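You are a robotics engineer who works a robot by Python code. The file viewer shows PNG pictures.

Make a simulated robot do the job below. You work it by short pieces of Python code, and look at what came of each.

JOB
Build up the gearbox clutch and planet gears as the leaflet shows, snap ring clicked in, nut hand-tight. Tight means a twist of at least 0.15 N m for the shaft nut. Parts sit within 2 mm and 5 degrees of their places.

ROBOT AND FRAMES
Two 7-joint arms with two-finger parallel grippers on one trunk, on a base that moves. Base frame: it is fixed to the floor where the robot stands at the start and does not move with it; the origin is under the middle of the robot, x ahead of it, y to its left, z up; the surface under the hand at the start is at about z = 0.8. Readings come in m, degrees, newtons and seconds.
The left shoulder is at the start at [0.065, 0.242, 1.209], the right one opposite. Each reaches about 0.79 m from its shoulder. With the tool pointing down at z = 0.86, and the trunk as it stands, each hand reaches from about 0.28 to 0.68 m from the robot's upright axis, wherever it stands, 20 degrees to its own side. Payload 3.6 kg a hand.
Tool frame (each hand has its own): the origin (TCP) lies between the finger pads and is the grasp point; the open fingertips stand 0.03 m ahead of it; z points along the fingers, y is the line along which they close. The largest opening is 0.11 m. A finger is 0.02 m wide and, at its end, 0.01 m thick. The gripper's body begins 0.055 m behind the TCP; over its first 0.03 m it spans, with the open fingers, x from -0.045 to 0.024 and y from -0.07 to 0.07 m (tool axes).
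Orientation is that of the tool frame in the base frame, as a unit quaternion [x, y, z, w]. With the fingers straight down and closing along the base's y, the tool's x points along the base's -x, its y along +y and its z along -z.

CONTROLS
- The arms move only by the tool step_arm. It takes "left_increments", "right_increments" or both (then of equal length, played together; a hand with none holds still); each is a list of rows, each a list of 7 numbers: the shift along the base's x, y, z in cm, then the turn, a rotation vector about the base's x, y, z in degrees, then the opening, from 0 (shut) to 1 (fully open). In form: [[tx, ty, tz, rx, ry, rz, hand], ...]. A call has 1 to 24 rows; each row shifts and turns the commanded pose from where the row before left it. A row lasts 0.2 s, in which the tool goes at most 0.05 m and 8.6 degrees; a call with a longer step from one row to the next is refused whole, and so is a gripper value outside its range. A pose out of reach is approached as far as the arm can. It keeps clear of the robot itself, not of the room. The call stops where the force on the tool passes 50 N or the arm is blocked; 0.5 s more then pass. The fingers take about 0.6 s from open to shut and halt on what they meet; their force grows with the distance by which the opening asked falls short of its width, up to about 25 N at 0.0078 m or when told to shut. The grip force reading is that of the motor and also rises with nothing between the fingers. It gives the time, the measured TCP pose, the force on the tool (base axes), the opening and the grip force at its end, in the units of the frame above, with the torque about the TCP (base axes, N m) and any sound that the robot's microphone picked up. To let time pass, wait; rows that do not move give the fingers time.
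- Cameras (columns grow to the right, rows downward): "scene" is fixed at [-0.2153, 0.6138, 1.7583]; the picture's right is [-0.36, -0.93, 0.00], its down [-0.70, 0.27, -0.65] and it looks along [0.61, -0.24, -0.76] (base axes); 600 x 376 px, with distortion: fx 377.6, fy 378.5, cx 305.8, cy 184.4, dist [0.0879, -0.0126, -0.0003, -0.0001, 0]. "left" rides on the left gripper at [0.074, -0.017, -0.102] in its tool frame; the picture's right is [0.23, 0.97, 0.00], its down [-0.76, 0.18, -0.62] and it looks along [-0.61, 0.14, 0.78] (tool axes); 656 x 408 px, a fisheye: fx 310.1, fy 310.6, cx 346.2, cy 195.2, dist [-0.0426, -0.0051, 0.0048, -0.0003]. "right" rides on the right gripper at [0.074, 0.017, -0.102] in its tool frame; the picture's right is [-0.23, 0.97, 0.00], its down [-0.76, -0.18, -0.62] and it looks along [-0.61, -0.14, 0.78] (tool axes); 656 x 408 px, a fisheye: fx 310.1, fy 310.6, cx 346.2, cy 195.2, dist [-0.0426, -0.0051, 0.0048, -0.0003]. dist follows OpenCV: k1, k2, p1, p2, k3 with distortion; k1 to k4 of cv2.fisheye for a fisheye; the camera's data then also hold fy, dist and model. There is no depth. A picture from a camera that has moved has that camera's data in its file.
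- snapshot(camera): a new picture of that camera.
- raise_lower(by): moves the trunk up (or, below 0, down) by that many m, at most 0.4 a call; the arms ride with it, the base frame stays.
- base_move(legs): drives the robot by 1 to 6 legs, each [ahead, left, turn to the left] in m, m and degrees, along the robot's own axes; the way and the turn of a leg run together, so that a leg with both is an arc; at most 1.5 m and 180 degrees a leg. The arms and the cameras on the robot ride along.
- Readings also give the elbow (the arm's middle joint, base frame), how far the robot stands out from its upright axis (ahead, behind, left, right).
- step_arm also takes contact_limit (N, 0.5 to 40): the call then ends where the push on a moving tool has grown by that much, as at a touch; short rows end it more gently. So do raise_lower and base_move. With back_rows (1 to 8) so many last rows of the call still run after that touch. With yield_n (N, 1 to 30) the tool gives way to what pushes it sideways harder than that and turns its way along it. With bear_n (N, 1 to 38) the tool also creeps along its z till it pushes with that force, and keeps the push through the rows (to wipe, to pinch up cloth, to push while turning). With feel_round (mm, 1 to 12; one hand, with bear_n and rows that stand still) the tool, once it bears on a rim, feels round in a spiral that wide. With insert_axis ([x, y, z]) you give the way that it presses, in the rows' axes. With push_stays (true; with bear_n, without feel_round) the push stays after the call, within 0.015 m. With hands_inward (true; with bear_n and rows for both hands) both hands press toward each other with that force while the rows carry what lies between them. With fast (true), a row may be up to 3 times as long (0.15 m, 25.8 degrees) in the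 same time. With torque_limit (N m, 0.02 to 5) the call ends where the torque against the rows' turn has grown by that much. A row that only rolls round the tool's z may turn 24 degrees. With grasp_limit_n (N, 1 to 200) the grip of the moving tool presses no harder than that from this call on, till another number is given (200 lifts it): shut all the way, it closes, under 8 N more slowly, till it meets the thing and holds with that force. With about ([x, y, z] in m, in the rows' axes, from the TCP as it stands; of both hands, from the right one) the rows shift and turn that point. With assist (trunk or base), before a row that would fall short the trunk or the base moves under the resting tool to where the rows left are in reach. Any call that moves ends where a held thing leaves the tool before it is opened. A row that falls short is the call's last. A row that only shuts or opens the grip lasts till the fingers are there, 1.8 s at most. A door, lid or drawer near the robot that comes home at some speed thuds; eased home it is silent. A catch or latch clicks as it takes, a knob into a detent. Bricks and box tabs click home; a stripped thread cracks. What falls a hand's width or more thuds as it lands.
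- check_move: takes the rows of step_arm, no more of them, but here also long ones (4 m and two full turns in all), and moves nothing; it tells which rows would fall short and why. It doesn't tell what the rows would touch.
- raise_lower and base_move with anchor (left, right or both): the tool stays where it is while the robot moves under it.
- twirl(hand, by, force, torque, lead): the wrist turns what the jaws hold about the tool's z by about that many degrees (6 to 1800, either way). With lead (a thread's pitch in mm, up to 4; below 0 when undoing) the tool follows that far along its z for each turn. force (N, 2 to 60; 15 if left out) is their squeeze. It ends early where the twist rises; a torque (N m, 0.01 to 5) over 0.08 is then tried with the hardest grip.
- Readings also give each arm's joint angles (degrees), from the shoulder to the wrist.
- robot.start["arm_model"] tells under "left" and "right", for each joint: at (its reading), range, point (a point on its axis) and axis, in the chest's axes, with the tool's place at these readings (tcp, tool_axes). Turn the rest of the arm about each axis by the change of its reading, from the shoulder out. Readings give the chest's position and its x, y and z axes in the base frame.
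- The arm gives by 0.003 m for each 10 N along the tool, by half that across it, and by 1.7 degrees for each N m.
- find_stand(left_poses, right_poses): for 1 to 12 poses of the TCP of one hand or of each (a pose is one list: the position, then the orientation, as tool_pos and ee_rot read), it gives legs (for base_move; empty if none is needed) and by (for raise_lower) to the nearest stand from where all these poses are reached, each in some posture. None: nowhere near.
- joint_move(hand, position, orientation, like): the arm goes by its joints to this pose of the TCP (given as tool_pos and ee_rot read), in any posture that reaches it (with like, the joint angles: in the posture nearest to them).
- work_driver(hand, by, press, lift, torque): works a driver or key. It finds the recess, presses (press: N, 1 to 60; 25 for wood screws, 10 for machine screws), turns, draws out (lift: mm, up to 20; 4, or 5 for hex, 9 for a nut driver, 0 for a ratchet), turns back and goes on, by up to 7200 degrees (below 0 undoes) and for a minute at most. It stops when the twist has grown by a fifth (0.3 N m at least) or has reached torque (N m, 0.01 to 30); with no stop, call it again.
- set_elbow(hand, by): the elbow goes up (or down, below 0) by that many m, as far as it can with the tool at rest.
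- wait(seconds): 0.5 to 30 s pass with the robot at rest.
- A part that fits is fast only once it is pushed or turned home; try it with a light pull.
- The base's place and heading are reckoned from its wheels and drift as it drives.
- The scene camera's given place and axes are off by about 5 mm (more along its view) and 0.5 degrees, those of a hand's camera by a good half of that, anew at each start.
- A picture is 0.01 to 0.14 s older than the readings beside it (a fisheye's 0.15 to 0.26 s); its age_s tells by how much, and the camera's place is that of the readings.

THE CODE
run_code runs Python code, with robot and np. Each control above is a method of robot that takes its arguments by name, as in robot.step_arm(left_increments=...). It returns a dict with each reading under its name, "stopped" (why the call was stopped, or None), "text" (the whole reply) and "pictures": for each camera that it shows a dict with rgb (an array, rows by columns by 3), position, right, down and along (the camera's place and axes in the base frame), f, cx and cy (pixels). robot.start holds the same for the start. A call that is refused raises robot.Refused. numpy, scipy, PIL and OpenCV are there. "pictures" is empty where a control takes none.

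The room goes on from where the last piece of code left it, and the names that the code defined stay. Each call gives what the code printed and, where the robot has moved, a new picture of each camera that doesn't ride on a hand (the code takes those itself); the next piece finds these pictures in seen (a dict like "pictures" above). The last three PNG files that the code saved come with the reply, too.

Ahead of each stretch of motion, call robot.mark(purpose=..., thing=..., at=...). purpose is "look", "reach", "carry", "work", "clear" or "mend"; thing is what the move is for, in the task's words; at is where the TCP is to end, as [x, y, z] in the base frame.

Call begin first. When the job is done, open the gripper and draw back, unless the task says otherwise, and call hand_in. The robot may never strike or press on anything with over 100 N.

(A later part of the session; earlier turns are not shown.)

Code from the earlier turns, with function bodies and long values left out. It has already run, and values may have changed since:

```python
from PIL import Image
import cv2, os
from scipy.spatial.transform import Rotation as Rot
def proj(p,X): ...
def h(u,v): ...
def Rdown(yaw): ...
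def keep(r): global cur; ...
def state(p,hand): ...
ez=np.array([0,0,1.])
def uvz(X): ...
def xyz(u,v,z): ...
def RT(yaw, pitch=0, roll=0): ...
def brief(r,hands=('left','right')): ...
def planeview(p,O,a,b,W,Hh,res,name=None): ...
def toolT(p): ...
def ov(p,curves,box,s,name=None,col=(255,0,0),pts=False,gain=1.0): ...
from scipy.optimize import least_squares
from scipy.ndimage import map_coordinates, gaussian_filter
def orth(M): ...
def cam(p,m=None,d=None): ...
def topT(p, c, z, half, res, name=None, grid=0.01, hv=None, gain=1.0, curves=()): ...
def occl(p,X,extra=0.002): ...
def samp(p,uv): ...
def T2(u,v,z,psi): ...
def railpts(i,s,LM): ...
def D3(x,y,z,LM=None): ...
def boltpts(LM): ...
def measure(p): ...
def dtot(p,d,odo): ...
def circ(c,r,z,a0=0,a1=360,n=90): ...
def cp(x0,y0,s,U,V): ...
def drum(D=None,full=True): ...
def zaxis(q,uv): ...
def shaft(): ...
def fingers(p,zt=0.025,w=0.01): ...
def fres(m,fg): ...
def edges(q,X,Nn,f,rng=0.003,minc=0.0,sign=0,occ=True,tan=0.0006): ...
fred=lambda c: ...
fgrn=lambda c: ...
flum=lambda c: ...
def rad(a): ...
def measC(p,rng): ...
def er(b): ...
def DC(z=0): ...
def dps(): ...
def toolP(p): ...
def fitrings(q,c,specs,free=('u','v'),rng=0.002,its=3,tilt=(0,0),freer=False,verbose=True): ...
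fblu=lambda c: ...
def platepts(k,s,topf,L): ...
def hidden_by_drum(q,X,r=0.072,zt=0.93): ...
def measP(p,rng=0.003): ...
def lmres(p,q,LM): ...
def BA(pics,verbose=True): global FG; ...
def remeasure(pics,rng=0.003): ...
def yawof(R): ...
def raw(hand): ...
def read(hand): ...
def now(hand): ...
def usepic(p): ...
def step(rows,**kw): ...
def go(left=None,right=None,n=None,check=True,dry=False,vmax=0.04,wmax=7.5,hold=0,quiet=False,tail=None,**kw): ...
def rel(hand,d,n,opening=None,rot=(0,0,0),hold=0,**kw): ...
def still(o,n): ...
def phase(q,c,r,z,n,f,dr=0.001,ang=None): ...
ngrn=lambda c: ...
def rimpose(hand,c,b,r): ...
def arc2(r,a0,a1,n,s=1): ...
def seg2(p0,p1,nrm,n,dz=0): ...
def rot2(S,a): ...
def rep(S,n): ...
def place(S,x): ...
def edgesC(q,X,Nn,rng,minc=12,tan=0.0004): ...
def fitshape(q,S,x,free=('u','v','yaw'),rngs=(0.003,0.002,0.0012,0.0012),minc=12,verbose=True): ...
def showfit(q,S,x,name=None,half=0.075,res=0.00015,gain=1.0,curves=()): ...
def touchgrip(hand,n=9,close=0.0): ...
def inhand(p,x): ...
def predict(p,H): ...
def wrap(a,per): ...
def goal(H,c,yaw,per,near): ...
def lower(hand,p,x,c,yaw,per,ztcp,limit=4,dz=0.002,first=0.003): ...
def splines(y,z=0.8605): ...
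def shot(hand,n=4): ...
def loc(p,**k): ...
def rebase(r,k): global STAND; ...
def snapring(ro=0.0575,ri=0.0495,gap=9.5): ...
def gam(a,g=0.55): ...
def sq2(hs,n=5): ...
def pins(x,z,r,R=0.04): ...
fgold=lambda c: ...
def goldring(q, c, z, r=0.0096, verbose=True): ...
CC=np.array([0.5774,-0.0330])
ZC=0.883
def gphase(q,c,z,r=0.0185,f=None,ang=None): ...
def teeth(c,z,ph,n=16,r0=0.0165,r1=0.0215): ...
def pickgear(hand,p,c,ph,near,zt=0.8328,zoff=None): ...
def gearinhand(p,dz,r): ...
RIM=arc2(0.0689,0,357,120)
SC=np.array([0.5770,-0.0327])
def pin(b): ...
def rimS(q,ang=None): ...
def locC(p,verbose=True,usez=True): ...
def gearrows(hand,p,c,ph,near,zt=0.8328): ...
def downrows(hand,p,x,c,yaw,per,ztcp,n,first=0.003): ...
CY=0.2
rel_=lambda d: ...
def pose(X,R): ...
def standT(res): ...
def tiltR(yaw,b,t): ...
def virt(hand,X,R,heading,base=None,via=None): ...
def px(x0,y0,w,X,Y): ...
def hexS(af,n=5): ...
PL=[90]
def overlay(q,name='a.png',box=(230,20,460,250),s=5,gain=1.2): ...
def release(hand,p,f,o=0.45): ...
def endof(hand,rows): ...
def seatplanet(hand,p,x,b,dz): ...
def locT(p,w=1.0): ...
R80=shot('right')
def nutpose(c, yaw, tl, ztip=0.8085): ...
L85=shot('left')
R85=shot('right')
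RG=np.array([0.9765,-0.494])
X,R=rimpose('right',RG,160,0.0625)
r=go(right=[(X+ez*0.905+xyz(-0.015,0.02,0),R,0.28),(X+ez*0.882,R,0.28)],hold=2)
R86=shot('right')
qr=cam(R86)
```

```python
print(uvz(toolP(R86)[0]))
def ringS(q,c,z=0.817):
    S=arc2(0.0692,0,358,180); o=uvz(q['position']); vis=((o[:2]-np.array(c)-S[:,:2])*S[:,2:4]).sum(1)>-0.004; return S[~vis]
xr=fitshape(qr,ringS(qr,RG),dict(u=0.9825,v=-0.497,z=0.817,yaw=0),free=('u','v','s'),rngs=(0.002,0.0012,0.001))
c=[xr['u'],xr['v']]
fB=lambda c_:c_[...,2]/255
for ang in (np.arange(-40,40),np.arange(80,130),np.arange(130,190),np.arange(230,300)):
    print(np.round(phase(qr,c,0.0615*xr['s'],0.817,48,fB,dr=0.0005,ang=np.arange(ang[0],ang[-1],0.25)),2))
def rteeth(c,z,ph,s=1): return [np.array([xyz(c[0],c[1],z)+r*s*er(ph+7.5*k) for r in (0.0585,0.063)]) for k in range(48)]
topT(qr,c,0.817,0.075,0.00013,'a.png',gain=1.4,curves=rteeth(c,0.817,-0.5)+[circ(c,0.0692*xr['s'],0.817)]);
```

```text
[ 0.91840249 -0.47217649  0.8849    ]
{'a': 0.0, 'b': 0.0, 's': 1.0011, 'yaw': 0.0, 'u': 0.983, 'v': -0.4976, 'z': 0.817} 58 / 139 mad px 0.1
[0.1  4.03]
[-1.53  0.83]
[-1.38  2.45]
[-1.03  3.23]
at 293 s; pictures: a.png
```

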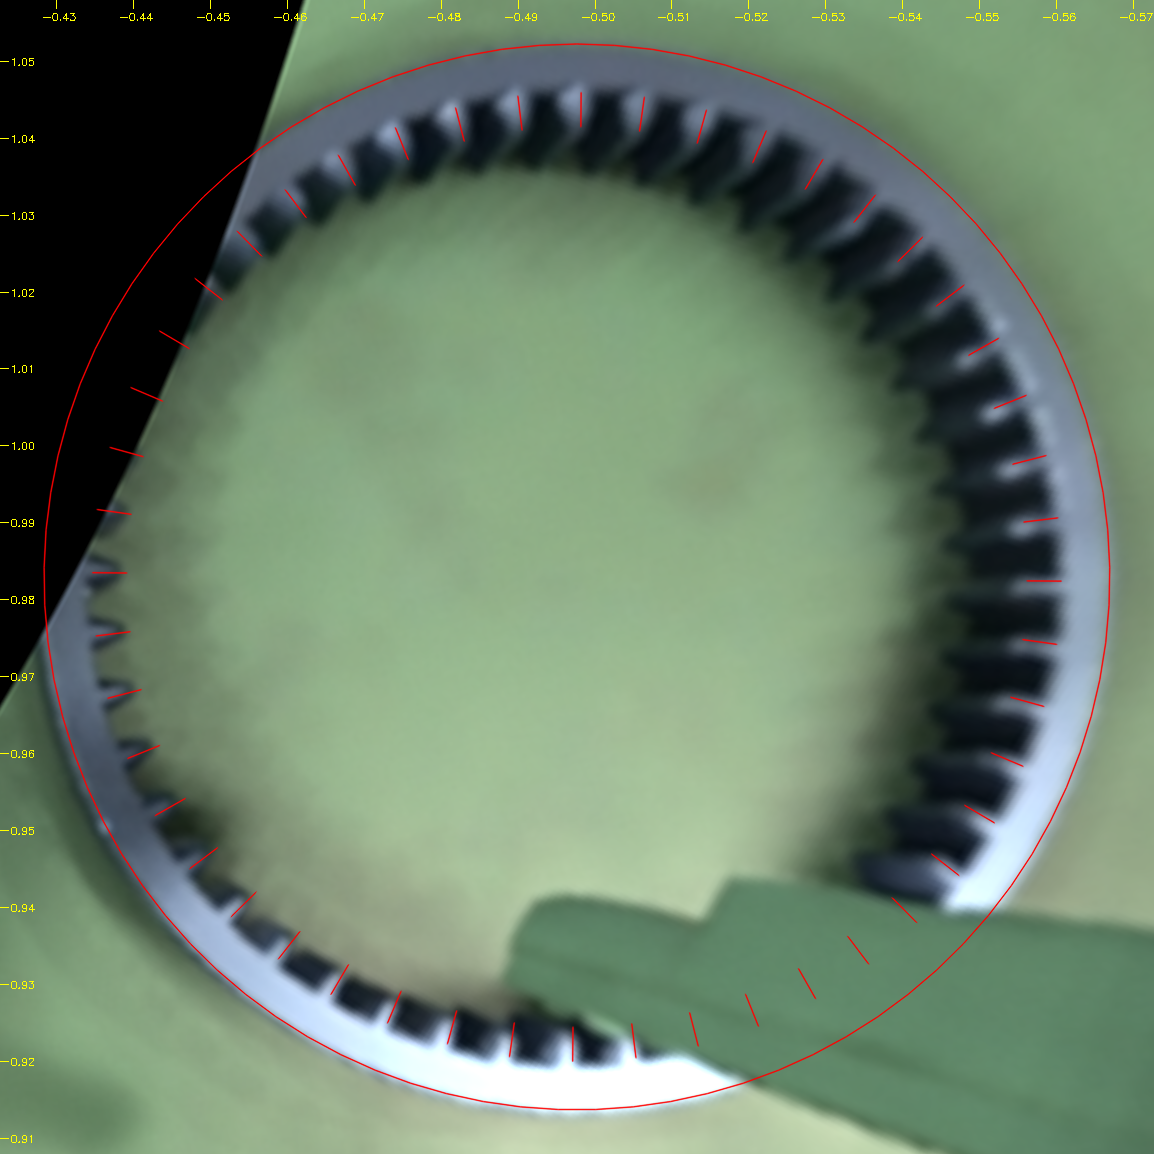

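```python
RG=np.array([0.9826,-0.4970]); BR=164.3
usepic(R86); X,R=rimpose('right',RG,BR,0.0636)
r=go(right=[(X+ez*0.858,R,0.25),(X+ez*0.8345,R,0.21)],vmax=0.012,hold=2)
R87=shot('right'); qr=cam(R87); print(uvz(toolP(R87)[0]))
def fitring(q,c,z,free=('u','v'),tilt=(0,0),verbose=True,rng=0.002):
    o=uvz(q['position']); a=np.arange(0,360,2.); N=np.c_[np.cos(np.radians(a)),np.sin(np.radians(a))]
    far=((o[:2]-np.array(c)-0.0693*N)*N).sum(1)<-0.003
    S=arc2(0.0693,0,358,180)[far]
    return fitshape(q,S,dict(u=c[0],v=c[1],z=z,yaw=0,a=tilt[0],b=tilt[1]),free=free,rngs=(rng,0.0012,0.001),minc=6,verbose=verbose)
xr=fitring(qr,RG,0.817); fitring(qr,RG,0.817,free=('u','v','s')); c=[xr['u'],xr['v']]
for ang in ((-40,40),(80,130),(130,190),(230,300)):
    print(np.round(phase(qr,c,0.0615,0.817,48,fB,dr=0.0005,ang=np.arange(*ang,0.25)),2))
topT(qr,c,0.817,0.08,0.00014,'a.png',gain=1.4,curves=rteeth(c,0.817,-0.7)+[circ(c,0.0693,0.817)]);
```

```text
t=294.9 stopped=None
 right: uvz=[ 0.9221 -0.4812  0.8348] yaw=-105.3 zax=[ 0.  0. -1.] F=[-0.9, 0.2, -0.2] T=[-0.01, -0.02, 0.0] gap=0.023 gf=0.0 q=[121.1, 57.4, -105.4, 59.8, -115.4, 106.1, -87.0] elb=[ 0.638 -0.558  1.033]
right joints allow a turn about the tool's z of: [270.0, -80.0]
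[ 0.92151651 -0.48007593  0.83456   ]
{'a': 0.0, 'b': 0.0, 's': 1.0, 'yaw': 0.0, 'u': 0.9831, 'v': -0.4999, 'z': 0.817} 71 / 141 mad px 0.28
{'a': 0.0, 'b': 0.0, 's': 1.0064, 'yaw': 0.0, 'u': 0.9828, 'v': -0.5, 'z': 0.817} 72 / 141 mad px 0.15
[-0.05  3.2 ]
[-0.98  1.95]
[-1.8   1.39]
numpy/_core/_methods.py:222: RuntimeWarning: Degrees of freedom <= 0 for slice
  ret = _var(a, axis=axis, dtype=dtype, out=out, ddof=ddof,
numpy/_core/_methods.py:180: RuntimeWarning: invalid value encountered in divide
  arrmean = um.true_divide(arrmean, div, out=arrmean,
numpy/_core/_methods.py:214: RuntimeWarning: invalid value encountered in scalar divide
  ret = ret.dtype.type(ret / rcount)
[ 0. nan]
at 295 s; pictures: scene, a.png
```

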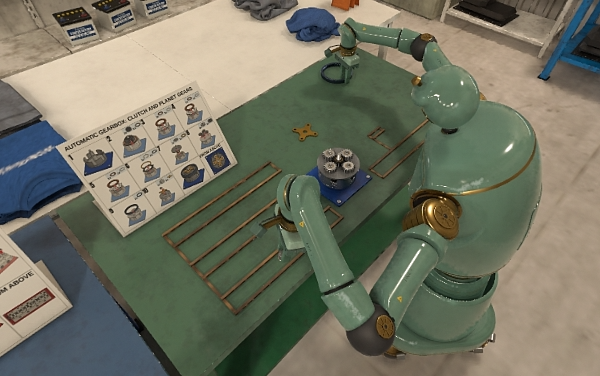

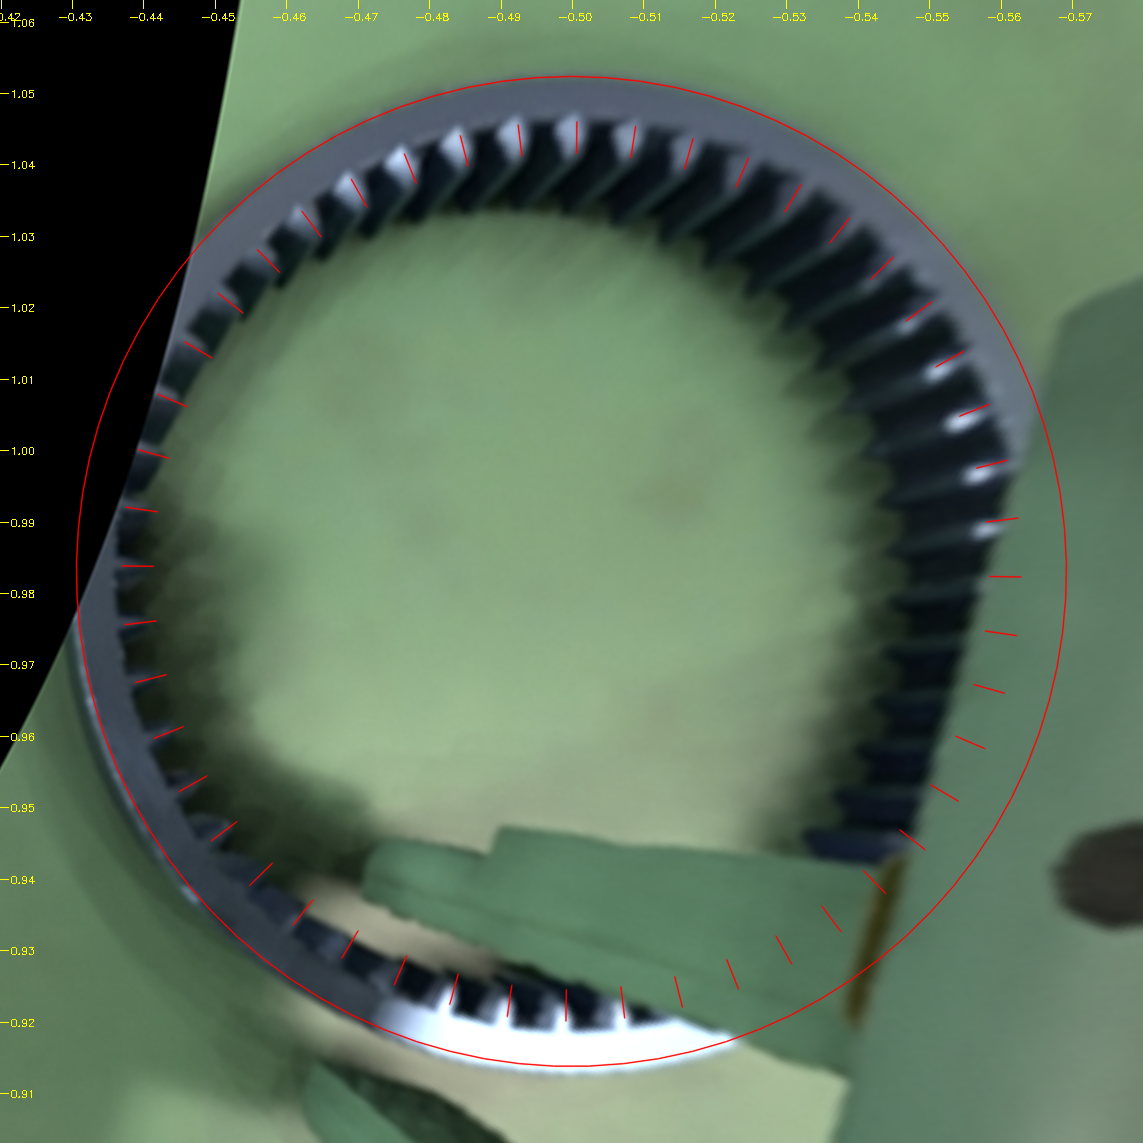

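```python
RG=np.array([0.9827,-0.4995]); BR=164.15
usepic(R87); X,R=rimpose('right',RG,BR,0.0638)
r=go(right=[(X+ez*0.8318,R,0.17)],n=2,tail={'right':still(0,5)})
R88=shot('right'); qr=cam(R88); print(uvz(toolP(R88)[0]))
xr=fitring(qr,RG,0.8177); HR=inhand(R88,xr); print(HR)
R88x=dict(xr)
topT(qr,[xr['u'],xr['v']],0.8177,0.08,0.00014,'a.png',gain=1.4,curves=rteeth([xr['u'],xr['v']],0.8177,-0.85)+[circ([xr['u'],xr['v']],0.0693,0.8177)]);
```

```text
t=296.7 stopped=None
 right: uvz=[ 0.9202 -0.4814  0.832 ] yaw=-105.9 zax=[ 0.  0. -1.] F=[0.6, 0.3, 0.7] T=[0.14, -0.07, 0.03] gap=0.0108 gf=25.4 q=[120.8, 57.6, -105.3, 59.9, -115.3, 105.7, -86.4] elb=[ 0.641 -0.559  1.031]
right joints allow a turn about the tool's z of: [270.0, -80.0]
[ 0.92110403 -0.48194811  0.83184   ]
{'a': 0.0, 'b': 0.0, 's': 1.0, 'yaw': 0.0, 'u': 0.9821, 'v': -0.4989, 'z': 0.8177} 54 / 141 mad px 0.22
{'c': array([0.00039671, 0.06328006, 0.01414   ]), 'dy': np.float64(105.85875848331165)}
at 297 s; pictures: scene, a.png
```

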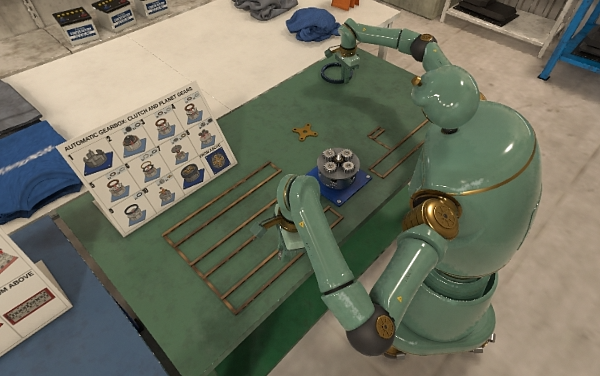

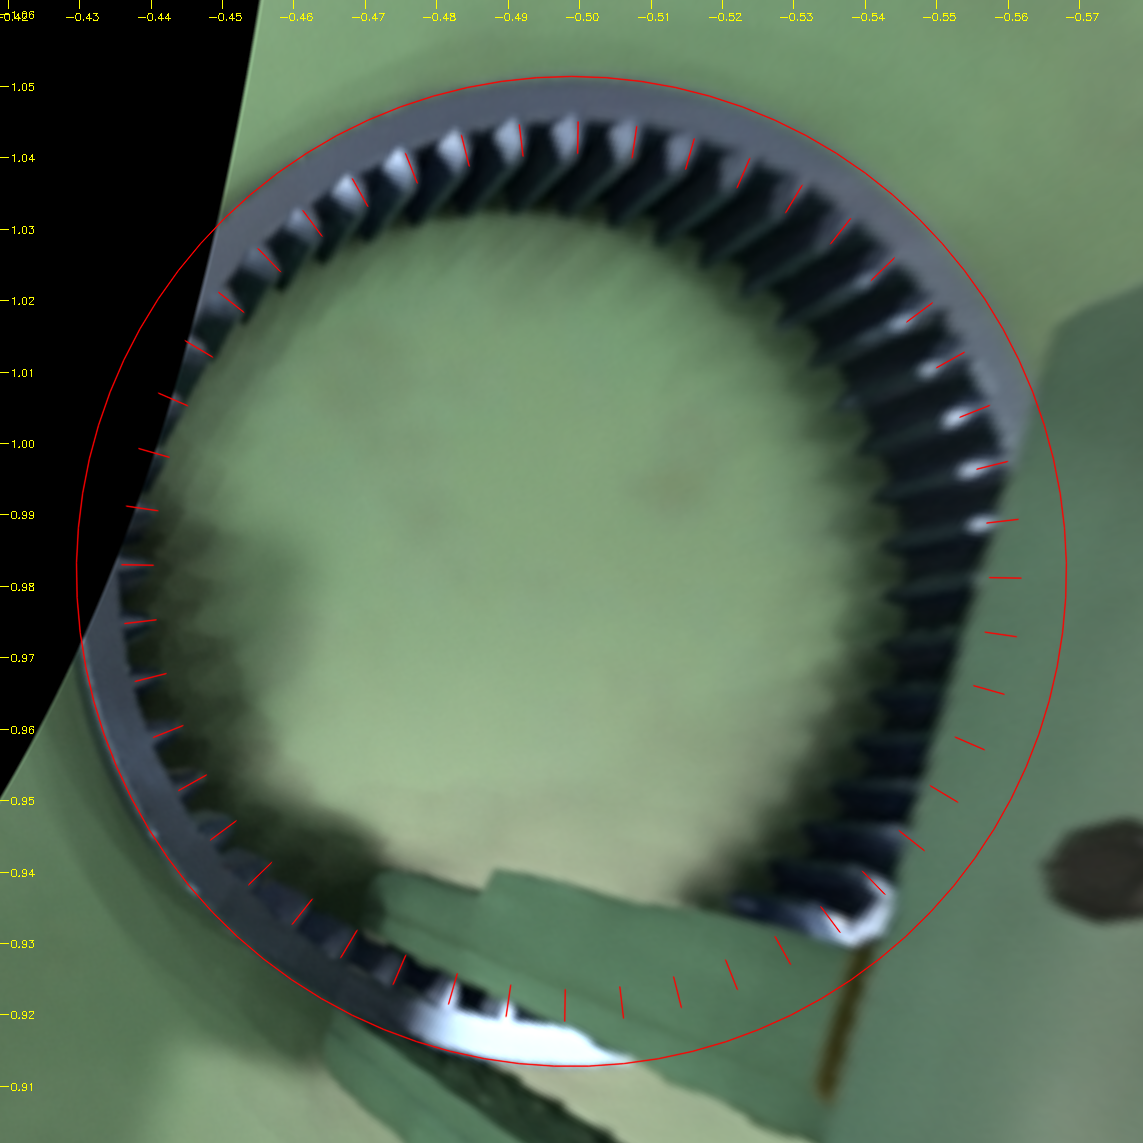

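```python
HR['dy']=105.0
g,Rg=goal(HR,CC,CY,7.5,-135); print(uvz(g),yawof(Rg))
robot.mark(purpose='carry',thing='ring gear',at=list(map(float,g+ez*0.912)))
t,R=now('right')
r=go(right=[(t+ez*0.035,None,0),(t+ez*0.07+xyz(-0.03,0.04,0),RT(-108),0)],vmax=0.02,hold=2)
R89=shot('right'); qr=cam(R89); x0=predict(R89,HR); print(x0)
xr=fitring(qr,[x0['u'],x0['v']],x0['z'],free=('u','v','z','a','b'),rng=0.004)
topT(qr,[x0['u'],x0['v']],x0['z'],0.08,0.00014,'a.png',gain=1.4,curves=rteeth([x0['u'],x0['v']],x0['z'],x0['yaw'])+[circ([x0['u'],x0['v']],0.0693,x0['z'])]);
```

```text
[0.53221878 0.0113078  0.        ] -134.8
t=298.4 stopped=None
 right: uvz=[ 0.8905 -0.4423  0.9018] yaw=-107.8 zax=[-0.006  0.004 -1.   ] F=[1.3, 0.2, -3.6] T=[-0.01, 0.27, 0.01] gap=0.0108 gf=24.7 q=[131.0, 58.8, -106.2, 71.3, -119.3, 116.9, -80.1] elb=[ 0.632 -0.567  1.06 ]
right joints allow a turn about the tool's z of: [270.0, -90.0]
{'u': np.float64(0.9512878199488337), 'v': np.float64(-0.46113080451637334), 'z': np.float64(0.8876039929152523), 'yaw': np.float64(-2.9516050252946258)}
{'a': -0.0076, 'b': 0.0017, 's': 1.0, 'yaw': 0.0, 'u': 0.9515, 'v': -0.4612, 'z': 0.8863} 55 / 142 mad px 0.09
at 298 s; pictures: scene, a.png
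```

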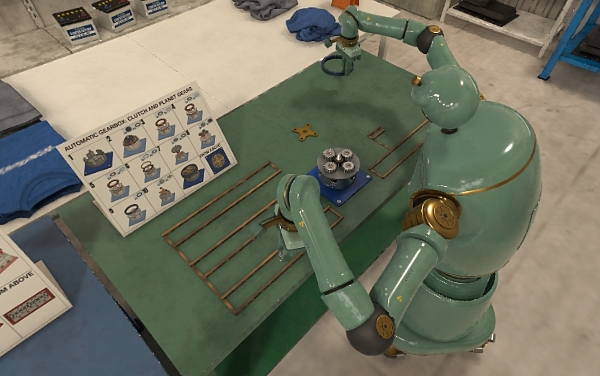

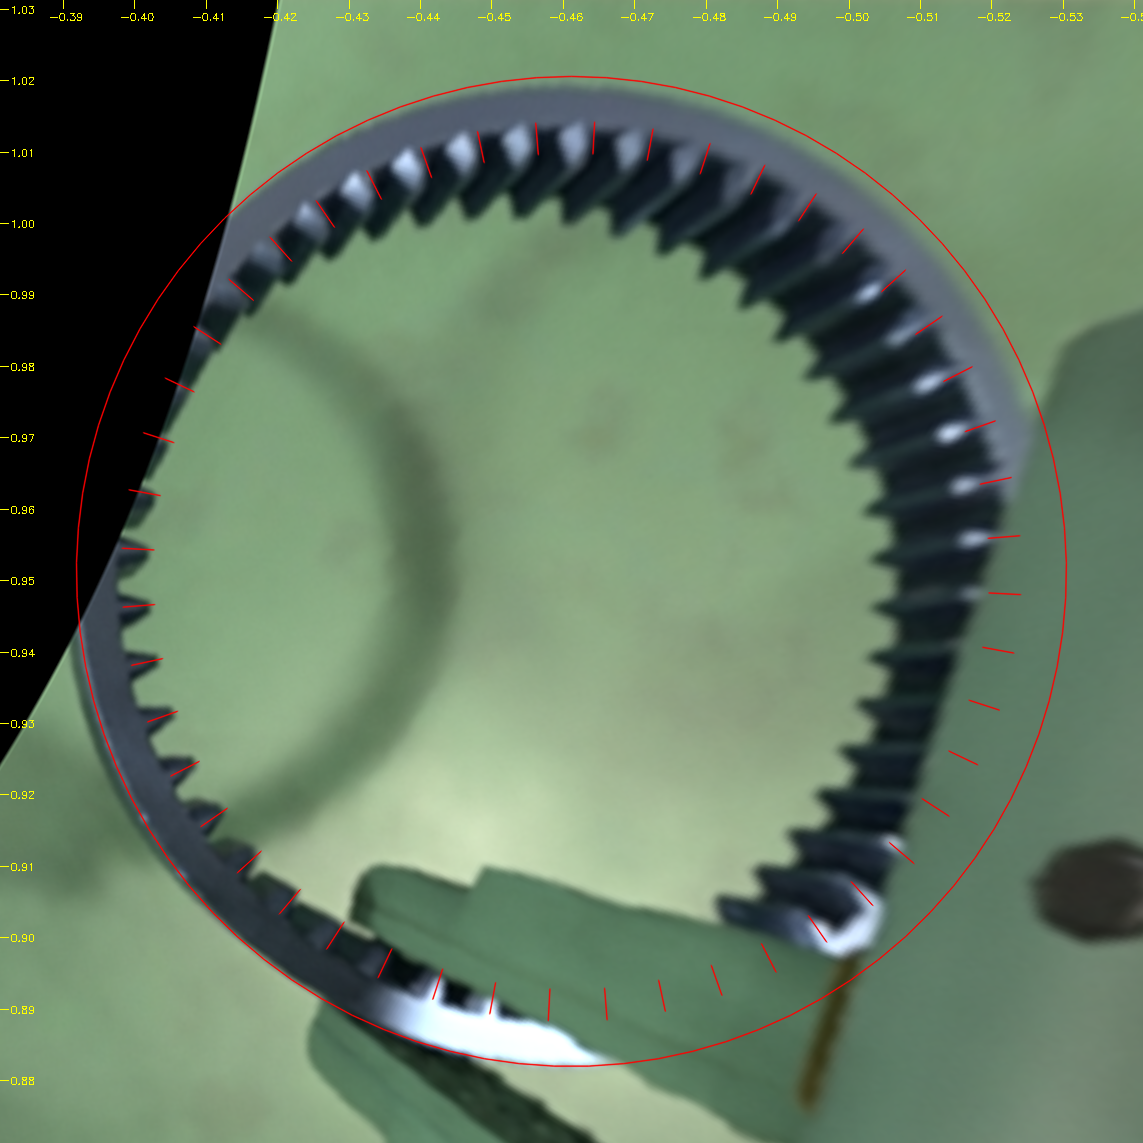

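```python
PIV=np.array([0,0,0.021])
def ringpts(p,y,a,r=0.0693,dz=0.0):
    t,R=toolP(p); Q=Rot.from_rotvec(np.radians([y[0],y[1],y[2]])); a=np.radians(a); N=np.c_[np.cos(a),np.sin(a),0*a]
    P=Q.apply(RC0+[0,0,dz]+r*N-PIV)+PIV+[y[3],y[4],0]; return t+R.apply(P),(R*Q).apply(N)
def ringfit(p,y,free=(0,),verbose=True,rngs=(0.003,0.0012,0.001)):
    q=cam(p); y=np.array(y,float); a=np.arange(0,360,2.); free=list(free)
    for rng in rngs:
        X,N=ringpts(p,y,a); far=((q['position']-X)*N).sum(1)<-0.003; i,uv,nn=edgesC(q,X[far],N[far],rng,6); aa=a[far][i]
        def f(z):
            yy=y.copy(); yy[free]=z; return ((proj(q,ringpts(p,yy,aa)[0])-uv)*nn).sum(1)
        s=least_squares(f,y[free],loss='cauchy',f_scale=0.4,x_scale=np.array([1,1,1,1e-3,1e-3])[free]); y[free]=s.x
    if verbose: print('ring',y[:3].round(2),(y[3:]*1e3).round(2),len(i),'mad',np.median(np.abs(s.fun)).round(2))
    return y
def ringstate(p,y):
    t,R=toolP(p); Q=Rot.from_rotvec(np.radians(y[:3])); return t+R.apply(Q.apply(RC0-PIV)+PIV+[y[3],y[4],0]),R*Q
def ringcurves(p,y):
    C=[ringpts(p,y,np.arange(0,361,3.))[0]]
    for k in range(48): C.append(np.r_[ringpts(p,y,np.array([7.5*k]),0.0585,0.001)[0],ringpts(p,y,np.array([7.5*k]),0.063)[0]])
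    return C
RC0=HR['c'].copy()
for p in (R88,R89):
    ringfit(p,np.zeros(5),(0,)); ringfit(p,np.zeros(5),(0,1)); ringfit(p,np.zeros(5),(0,3,4)); ringfit(p,np.zeros(5),(0,1,3,4))
yr=ringfit(R89,np.zeros(5),(0,))
def ringgoal(p,y,c,yaw):
    Q=Rot.from_rotvec(np.radians(y[:3])); Rg=RT(yaw)*Q.inv(); return xyz(c[0],c[1],0)-Rg.apply(Q.apply(RC0-PIV)+PIV+[y[3],y[4],0])*[1,1,0],Rg
g,Rg=ringgoal(R89,yr,CC,-135+CY); print(uvz(g),uvz(Rg.apply([0,0,1])))
r=go(right=[(xyz(0.74,-0.25,0.965),RT(-120),0),(xyz(0.58,-0.05,0.972),Rg,0),(g+ez*0.968,Rg,0)],vmax=0.033,hold=2)
R90=shot('right'); qr=loc(R90,loose=2,rng=0.004); yr=ringfit(R90,yr,(0,)); c,Rr_=ringstate(R90,yr); print(uvz(c),yawof(Rr_),uvz(Rr_.apply([0,0,1])))
C=ringcurves(R90,yr)+[circ(SC,0.005,0.9225),circ(CC,0.0689,ZC)]
for b in PL: C+=teeth(pin(b),0.897,CY+11.25)
ov(qr,C,(280,0,600,260),4,'a.png',gain=1.3);
```

```text
ring [0.03 0.   0.  ] [0. 0.] 54 mad 0.21
ring [ 0.03 -0.08  0.  ] [0. 0.] 54 mad 0.19
ring [0.15 0.   0.  ] [-0.08  0.25] 54 mad 0.21
ring [ 0.19 -1.06  0.  ] [0.83 0.25] 54 mad 0.13
ring [0.73 0.   0.  ] [0. 0.] 54 mad 0.13
ring [ 0.73 -0.02  0.  ] [0. 0.] 54 mad 0.12
ring [0.83 0.   0.  ] [-0.12  0.23] 52 mad 0.11
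ring [ 0.85 -0.13  0.  ] [-0.06  0.25] 52 mad 0.13
ring [0.73 0.   0.  ] [0. 0.] 54 mad 0.13
[0.53202843 0.01149684 0.        ] [ 0.0090646  -0.00900154 -0.9999184 ]
t=303.1 stopped=None
 right: uvz=[0.5333 0.0108 0.9691] yaw=-134.8 zax=[ 0.009 -0.006 -1.   ] F=[0.3, -0.8, -3.6] T=[0.05, 0.27, -0.03] gap=0.0109 gf=25.0 q=[127.7, -2.7, -79.0, 92.8, -114.8, 123.4, 30.2] elb=[ 0.64  -0.252  1.107]
right joints allow a turn about the tool's z of: [170.0, -200.0]
loc right rails 25 bolts [3] plate 12 rms 0.48 e [-1.13  1.47 -0.16] [ 0.26  0.09 -0.11]
ring [0.94 0.   0.  ] [0. 0.] 53 mad 0.14
[ 0.57642509 -0.03169496  0.95340191] -134.9134111312093 [-0.00408058  0.00762408 -0.99996261]
at 303 s; pictures: scene, a.png
```

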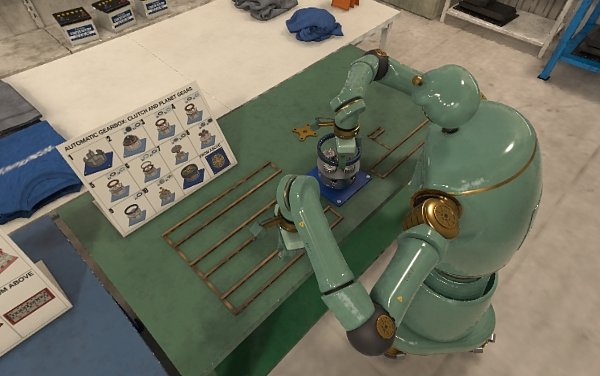

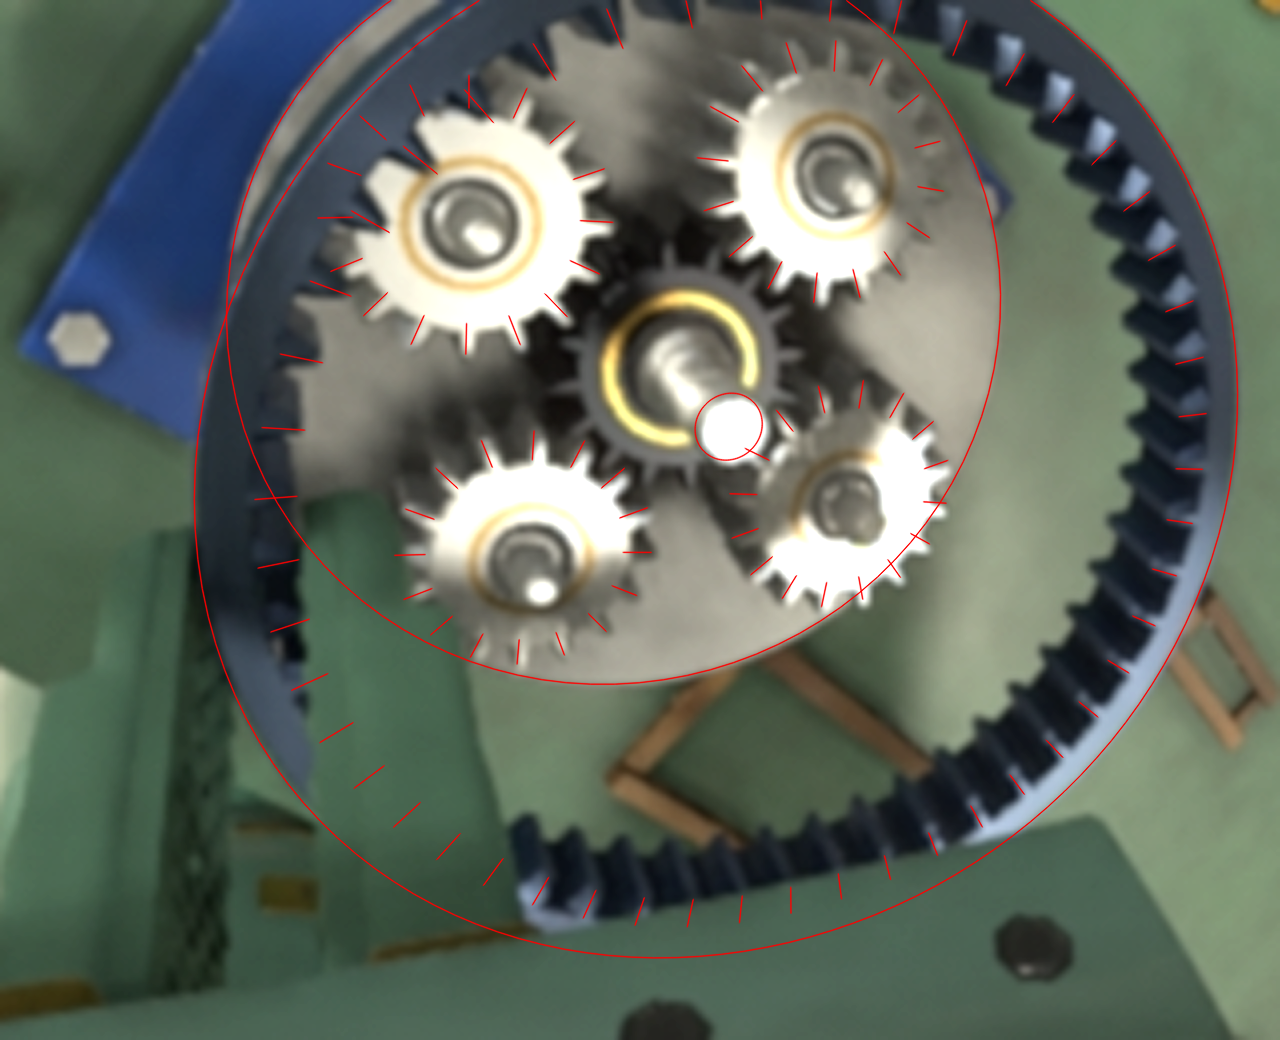

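```python
def ringunwrap(p,y,r=0.0583):
    a=np.arange(0,200,0.125); dz=np.arange(-0.001,0.017,0.0002)
    X=np.array([ringpts(p,y,a,r,d)[0] for d in dz]); q=cam(p); im=samp(q,proj(q,X)); return a,dz,im
ims=[]
for p,y in ((R89,[0.73,0,0,0,0]),(R90,yr)):
    a,dz,im=ringunwrap(p,np.array(y)); v=im[25:60].mean(0).sum(-1)
    print([ (a0,round(float(np.degrees(np.angle(np.sum((v-gaussian_filter(v,40))[m]*np.exp(1j*np.radians(48*a[m])))))/48),2)) for a0 in range(60,180,15) for m in [(a>=a0)&(a<a0+15)]])
    im=np.clip(im*3,0,255).astype(np.uint8).copy()
    for k in range(27): im[:12,k*60]=[255,0,0]
    ims.append(cv2.resize(im,None,fx=1,fy=2))
Image.fromarray(np.vstack(ims)).save('a.png')
def planetfit(q,verbose=True):
    out={}
    for b in (0,90,180,270):
        X=xyz(*pin(b),0.897)
        if occl(q,X[None])[0]: continue
        c,rr=goldring(q,pin(b),0.897,r=0.00965,verbose=False); ph=phase(q,c,0.019,0.897,16,flum); out[b]=(c,ph[0]%22.5,rr)
        if verbose: print(b,((c-pin(b))*1e3).round(2),round(rr*1e3,2),round(ph[0]%22.5,2),round(ph[1],1))
    return out
pf=planetfit(qr)
```

```text
[(60, 0.82), (75, 0.72), (90, 0.47), (105, 0.14), (120, -0.05), (135, -0.01), (150, -0.82), (165, -1.17)]
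[(60, 0.23), (75, 0.52), (90, 0.34), (105, -0.26), (120, -0.23), (135, -0.25), (150, -0.95), (165, -0.49)]
0 [ 0.54 -1.72] 9.68 11.04 1.1
90 [-0.66 -1.04] 9.67 11.45 1.2
270 [-0.74 -1.58] 9.66 11.54 1.5
at 303 s; pictures: a.png
```

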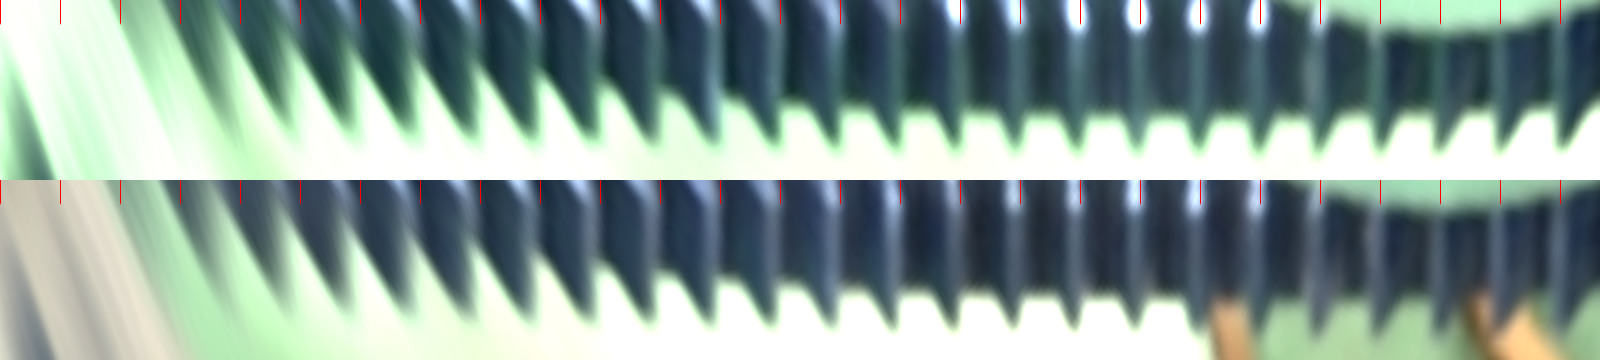

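```python
OFF={0:np.array([0.79,-0.11]),90:np.array([-0.3,-0.5]),180:np.array([-0.13,-0.78]),270:np.array([-0.15,-0.47])}; mo=np.mean(list(OFF.values()),0)
def centroid(pf): return CC+np.mean([pf[b][0]-pin(b)-(OFF[b]-mo)*1e-3 for b in pf],0)
def ringrows(p,y,c,ztop,n,first=0.002):
    usepic(p); t,R=now('right'); g,Rg=ringgoal(p,y,c,-135+CY); Q=Rot.from_rotvec(np.radians(y[:3]))
    zt=ztop-Rg.apply(Q.apply(RC0-PIV)+PIV)[2]; dr=np.degrees((Rg*R.inv()).as_rotvec()); print('corr',(uvz(g-t)[:2]*1e3).round(2),dr.round(2),'ztcp',round(zt,4))
    return [list(np.r_[(g-t)[:2]*100,-first*100,dr,0])]+[[0,0,-(t[2]-first-zt)/n*100,0,0,0,0]]*n
yr[2]=-0.2; c=centroid(pf); print(c)
r=step({'right':ringrows(R90,yr,c,0.9145,7)+still(0,2)}); brief(r,['right'])
R91=shot('right'); qr=loc(R91,loose=1,rng=0.003); yr=ringfit(R91,yr,(0,)); c,Rr_=ringstate(R91,yr); print(uvz(c),yawof(Rr_),uvz(Rr_.apply([0,0,1])))
pf=planetfit(qr); print(centroid(pf))
topT(qr,CC,0.899,0.08,0.00014,'a.png',gain=1.4);
C=[np.r_[ringpts(R91,yr,np.array([7.5*k]),0.0583,0.0145)[0],ringpts(R91,yr,np.array([7.5*k]),0.0583,0.003)[0]] for k in range(48)]
ov(qr,C,(280,0,640,290),3.5,'b.png',gain=1.3) if False else ov(qr,C,(280,0,640,290),4,'b.png',gain=1.3);
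```

```text
[ 0.57705393 -0.03454976]
corr [ 0.48 -2.83] [-0.29 -0.4  -0.09] ztcp 0.9286
t=305.2 stopped=None
 right: uvz=[0.533  0.0075 0.9297] yaw=-134.7 zax=[ 0.012 -0.012 -1.   ] F=[-0.2, 0.2, -3.4] T=[0.08, 0.27, -0.02] gap=0.0109 gf=25.5 q=[123.3, -1.9, -81.6, 96.9, -117.1, 120.1, 34.0] elb=[ 0.648 -0.254  1.08 ]
right joints allow a turn about the tool's z of: [160.0, -210.0]
loc right rails 20 bolts [3] plate 10 rms 0.5 e [-0.9   1.62 -0.17] [ 0.01  0.   -0.23]
ring [ 0.97  0.   -0.2 ] [0. 0.] 54 mad 0.1
[ 0.57764951 -0.03534483  0.91541499] -134.70518485041055 [ 2.57659823e-04 -1.19382012e-04 -9.99999960e-01]
0 [ 1.3  -2.42] 9.78 10.92 1.2
90 [-0.32 -1.38] 9.79 11.56 1.5
270 [-0.36 -2.81] 9.69 11.78 1.1
[ 0.57754647 -0.03530971]
at 305 s; pictures: scene, a.png, b.png
```

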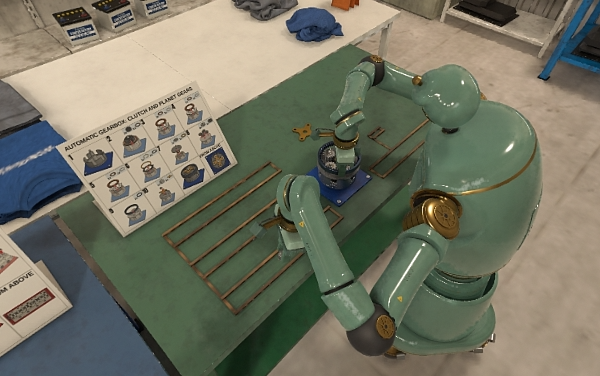

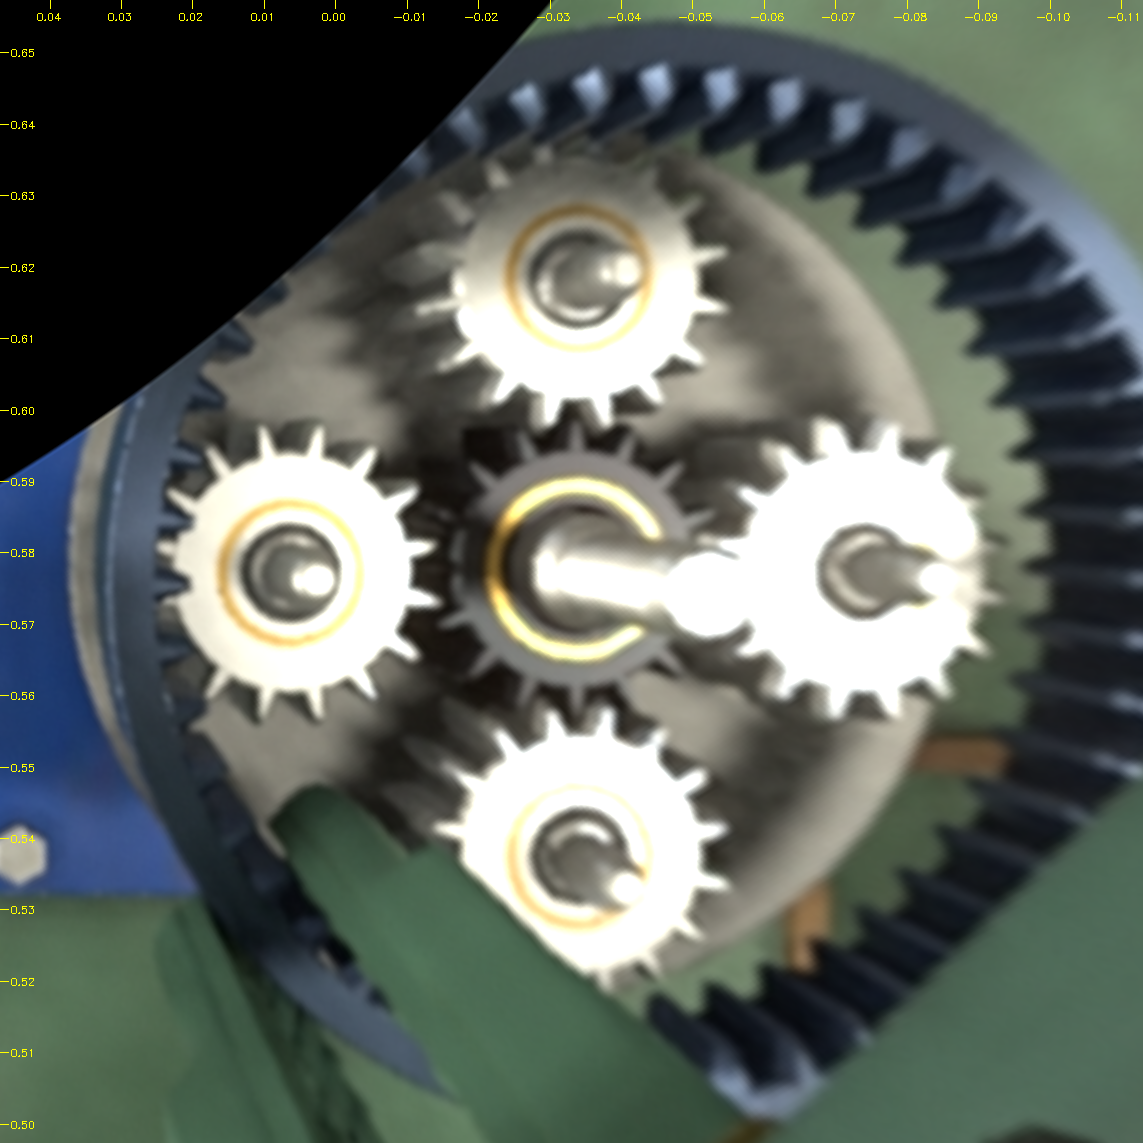

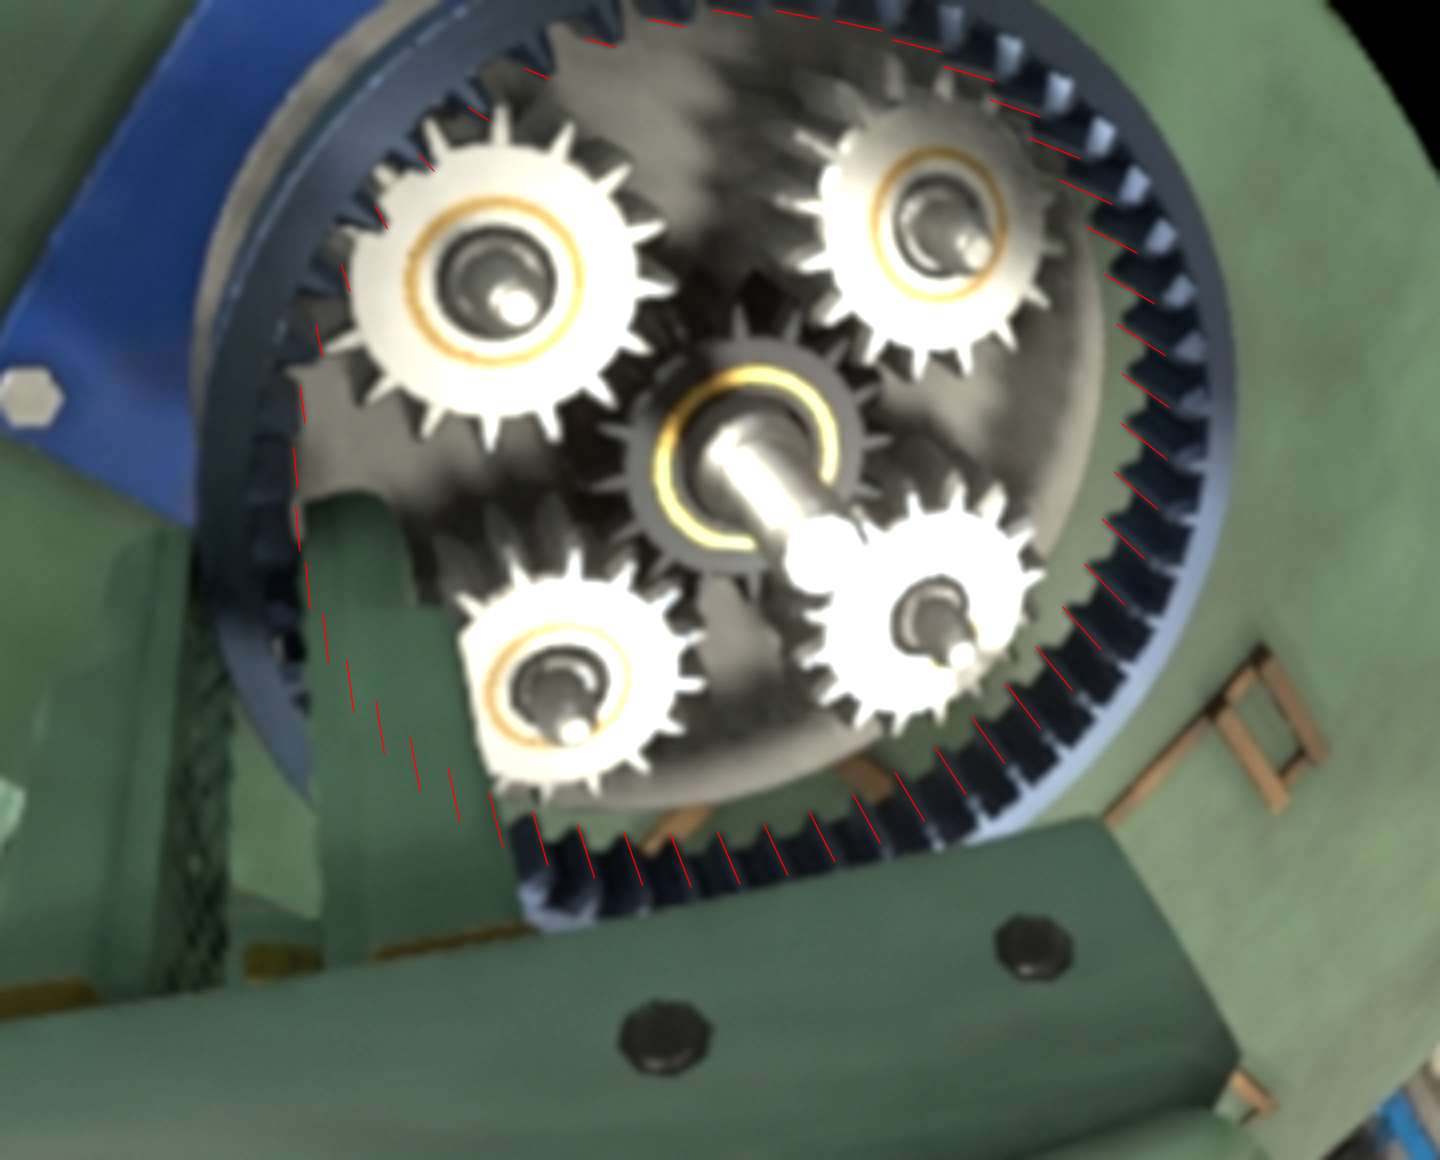

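```python
for p in (R90,R91,R80):
    q=cam(p); print('tool',uvz(toolP(p)[0]).round(4),'raw',uvz(p['raw'][0]).round(4))
    o=uvz(q['position']); a=np.degrees(np.arctan2(RIM[:,1],RIM[:,0]))%360
    S=RIM[((a>205)&(a<245))|((a>292)&(a<340))|((a>80)&(a<105))] if p is not R80 else RIM
    fitshape(q,S,dict(u=CC[0],v=CC[1]-0.001,z=ZC,yaw=0),free=('u','v','z'),rngs=(0.002,0.0012,0.001))
    for z in (0.897,0.898,0.899):
        out=[]
        for b in (0,90,180,270):
            c,rr=goldring(q,pin(b)+[0,-0.001],z,r=0.00965,verbose=False); out.append(f'{b}:{((c-pin(b))*1e3).round(2)} r{rr*1e3:.2f}')
        c,rr=goldring(q,SC+[0,-0.001],z,r=0.0116,verbose=False)
        print(z,*out,'sun',((c-SC)*1e3).round(2),round(rr*1e3,2))
```

```text
tool [0.5311 0.0128 0.9681] raw [0.5333 0.0108 0.9691]
{'a': 0.0, 'b': 0.0, 's': 1.0, 'yaw': 0.0, 'u': 0.577, 'v': -0.0328, 'z': 0.8833} 36 / 37 mad px 0.18
0.897 0:[ 0.54 -1.72] r9.68 90:[-0.66 -1.04] r9.67 180:[-0.57 -1.53] r9.69 270:[-0.74 -1.58] r9.66 sun [ 0.03 -1.79] 11.46
0.898 0:[ 0.39 -1.22] r9.63 90:[-0.57 -0.78] r9.61 180:[-0.25 -1.04] r9.63 270:[-0.65 -0.85] r9.60 sun [ 0.12 -1.29] 11.39
0.899 0:[ 0.25 -0.73] r9.57 90:[-0.48 -0.52] r9.56 180:[ 0.06 -0.54] r9.58 270:[-0.56 -0.13] r9.55 sun [ 0.2 -0.8] 11.33
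tool [0.5321 0.0091 0.9295] raw [0.533  0.0075 0.9297]
{'a': 0.0, 'b': 0.0, 's': 1.0, 'yaw': 0.0, 'u': 0.5774, 'v': -0.0328, 'z': 0.8841} 33 / 37 mad px 0.15
0.897 0:[ 1.3  -2.42] r9.78 90:[-0.32 -1.38] r9.79 180:[-0.69 -2.22] r9.82 270:[-0.36 -2.81] r9.69 sun [ 0.92 -2.59] 11.79
0.898 0:[ 1.11 -1.81] r9.71 90:[-0.21 -1.06] r9.72 180:[-0.28 -1.6 ] r9.75 270:[-0.25 -1.9 ] r9.62 sun [ 1.03 -1.96] 11.71
0.899 0:[ 0.92 -1.19] r9.64 90:[-0.09 -0.74] r9.65 180:[ 0.15 -0.99] r9.66 270:[-0.13 -0.98] r9.55 sun [ 1.14 -1.35] 11.63
tool [ 0.5768 -0.0724  0.9717] raw [ 0.5765 -0.0715  0.9703]
{'a': 0.0, 'b': 0.0, 's': 1.0, 'yaw': 0.0, 'u': 0.5774, 'v': -0.033, 'z': 0.883} 60 / 120 mad px 0.11
0.897 0:[ 0.79 -0.11] r9.63 90:[ 0. -1.] r9.65 180:[-0.13 -0.78] r9.68 270:[-0.15 -0.47] r9.60 sun [ 0.47 -0.47] 11.36
0.898 0:[0.65 0.07] r9.57 90:[ 0. -1.] r9.65 180:[ 0.18 -0.6 ] r9.63 270:[-0.06 -0.06] r9.55 sun [ 0.56 -0.29] 11.3
0.899 0:[0.51 0.24] r9.52 90:[ 0. -1.] r9.65 180:[ 0.49 -0.42] r9.57 270:[0.03 0.34] r9.49 sun [ 0.65 -0.12] 11.24
at 305 s; pictures: none, as the robot has not moved
```

```python
r=step({'right':ringrows(R91,yr,np.array([0.5775,-0.0337]),0.8950,12,first=0.0003)},contact_limit=4); brief(r,['right'])
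r=keep(robot.wait(seconds=0.5)); brief(r,['right'])
R92=shot('right'); qr=loc(R92,loose=1,rng=0.003); y2=ringfit(R92,yr,(0,)); c,Rr_=ringstate(R92,y2); print(uvz(c),yawof(Rr_),uvz(Rr_.apply([0,0,1])))
topT(qr,CC,0.899,0.08,0.00014,'a.png',gain=1.4);
```

```text
corr [-0.07  1.72] [-0.    0.02 -0.09] ztcp 0.9091
t=308.3 stopped=stopped in row 13 (right hand): the force on the tool changed by as much as was asked; the commanded pose now lies on the row's line, as far along as the tool got
 right: uvz=[0.532  0.0099 0.9129] yaw=-134.7 zax=[ 0.012 -0.012 -1.   ] F=[-0.3, -0.4, -2.2] T=[0.12, 0.24, -0.04] gap=0.0109 gf=24.9 q=[121.6, -2.2, -82.8, 97.3, -118.1, 118.5, 35.2] elb=[ 0.65  -0.25   1.069]
right joints allow a turn about the tool's z of: [160.0, -210.0]
stopped in row 13 (right hand): the force on the tool changed by as much as was asked; the commanded pose now lies on the row's line, as far along as the tool got
t=308.8 stopped=None
 right: uvz=[0.532  0.0099 0.9129] yaw=-134.7 zax=[ 0.012 -0.012 -1.   ] F=[0.5, -0.7, -4.3] T=[0.07, 0.28, 0.0] gap=0.0109 gf=25.0 q=[121.5, -2.2, -82.8, 97.3, -118.1, 118.5, 35.2] elb=[ 0.65  -0.25   1.069]
loc right rails 20 bolts [1, 3] plate 9 rms 1.39 e [-0.8   1.71  3.31] [-0.27 -0.61 -0.4 ]
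ring [ 0.95  0.   -0.2 ] [0. 0.] 53 mad 0.15
[ 0.57668346 -0.03306243  0.90280728] -134.87656363445856 [ 0.01106337 -0.00526639 -0.99992493]
at 309 s; pictures: scene, a.png
```

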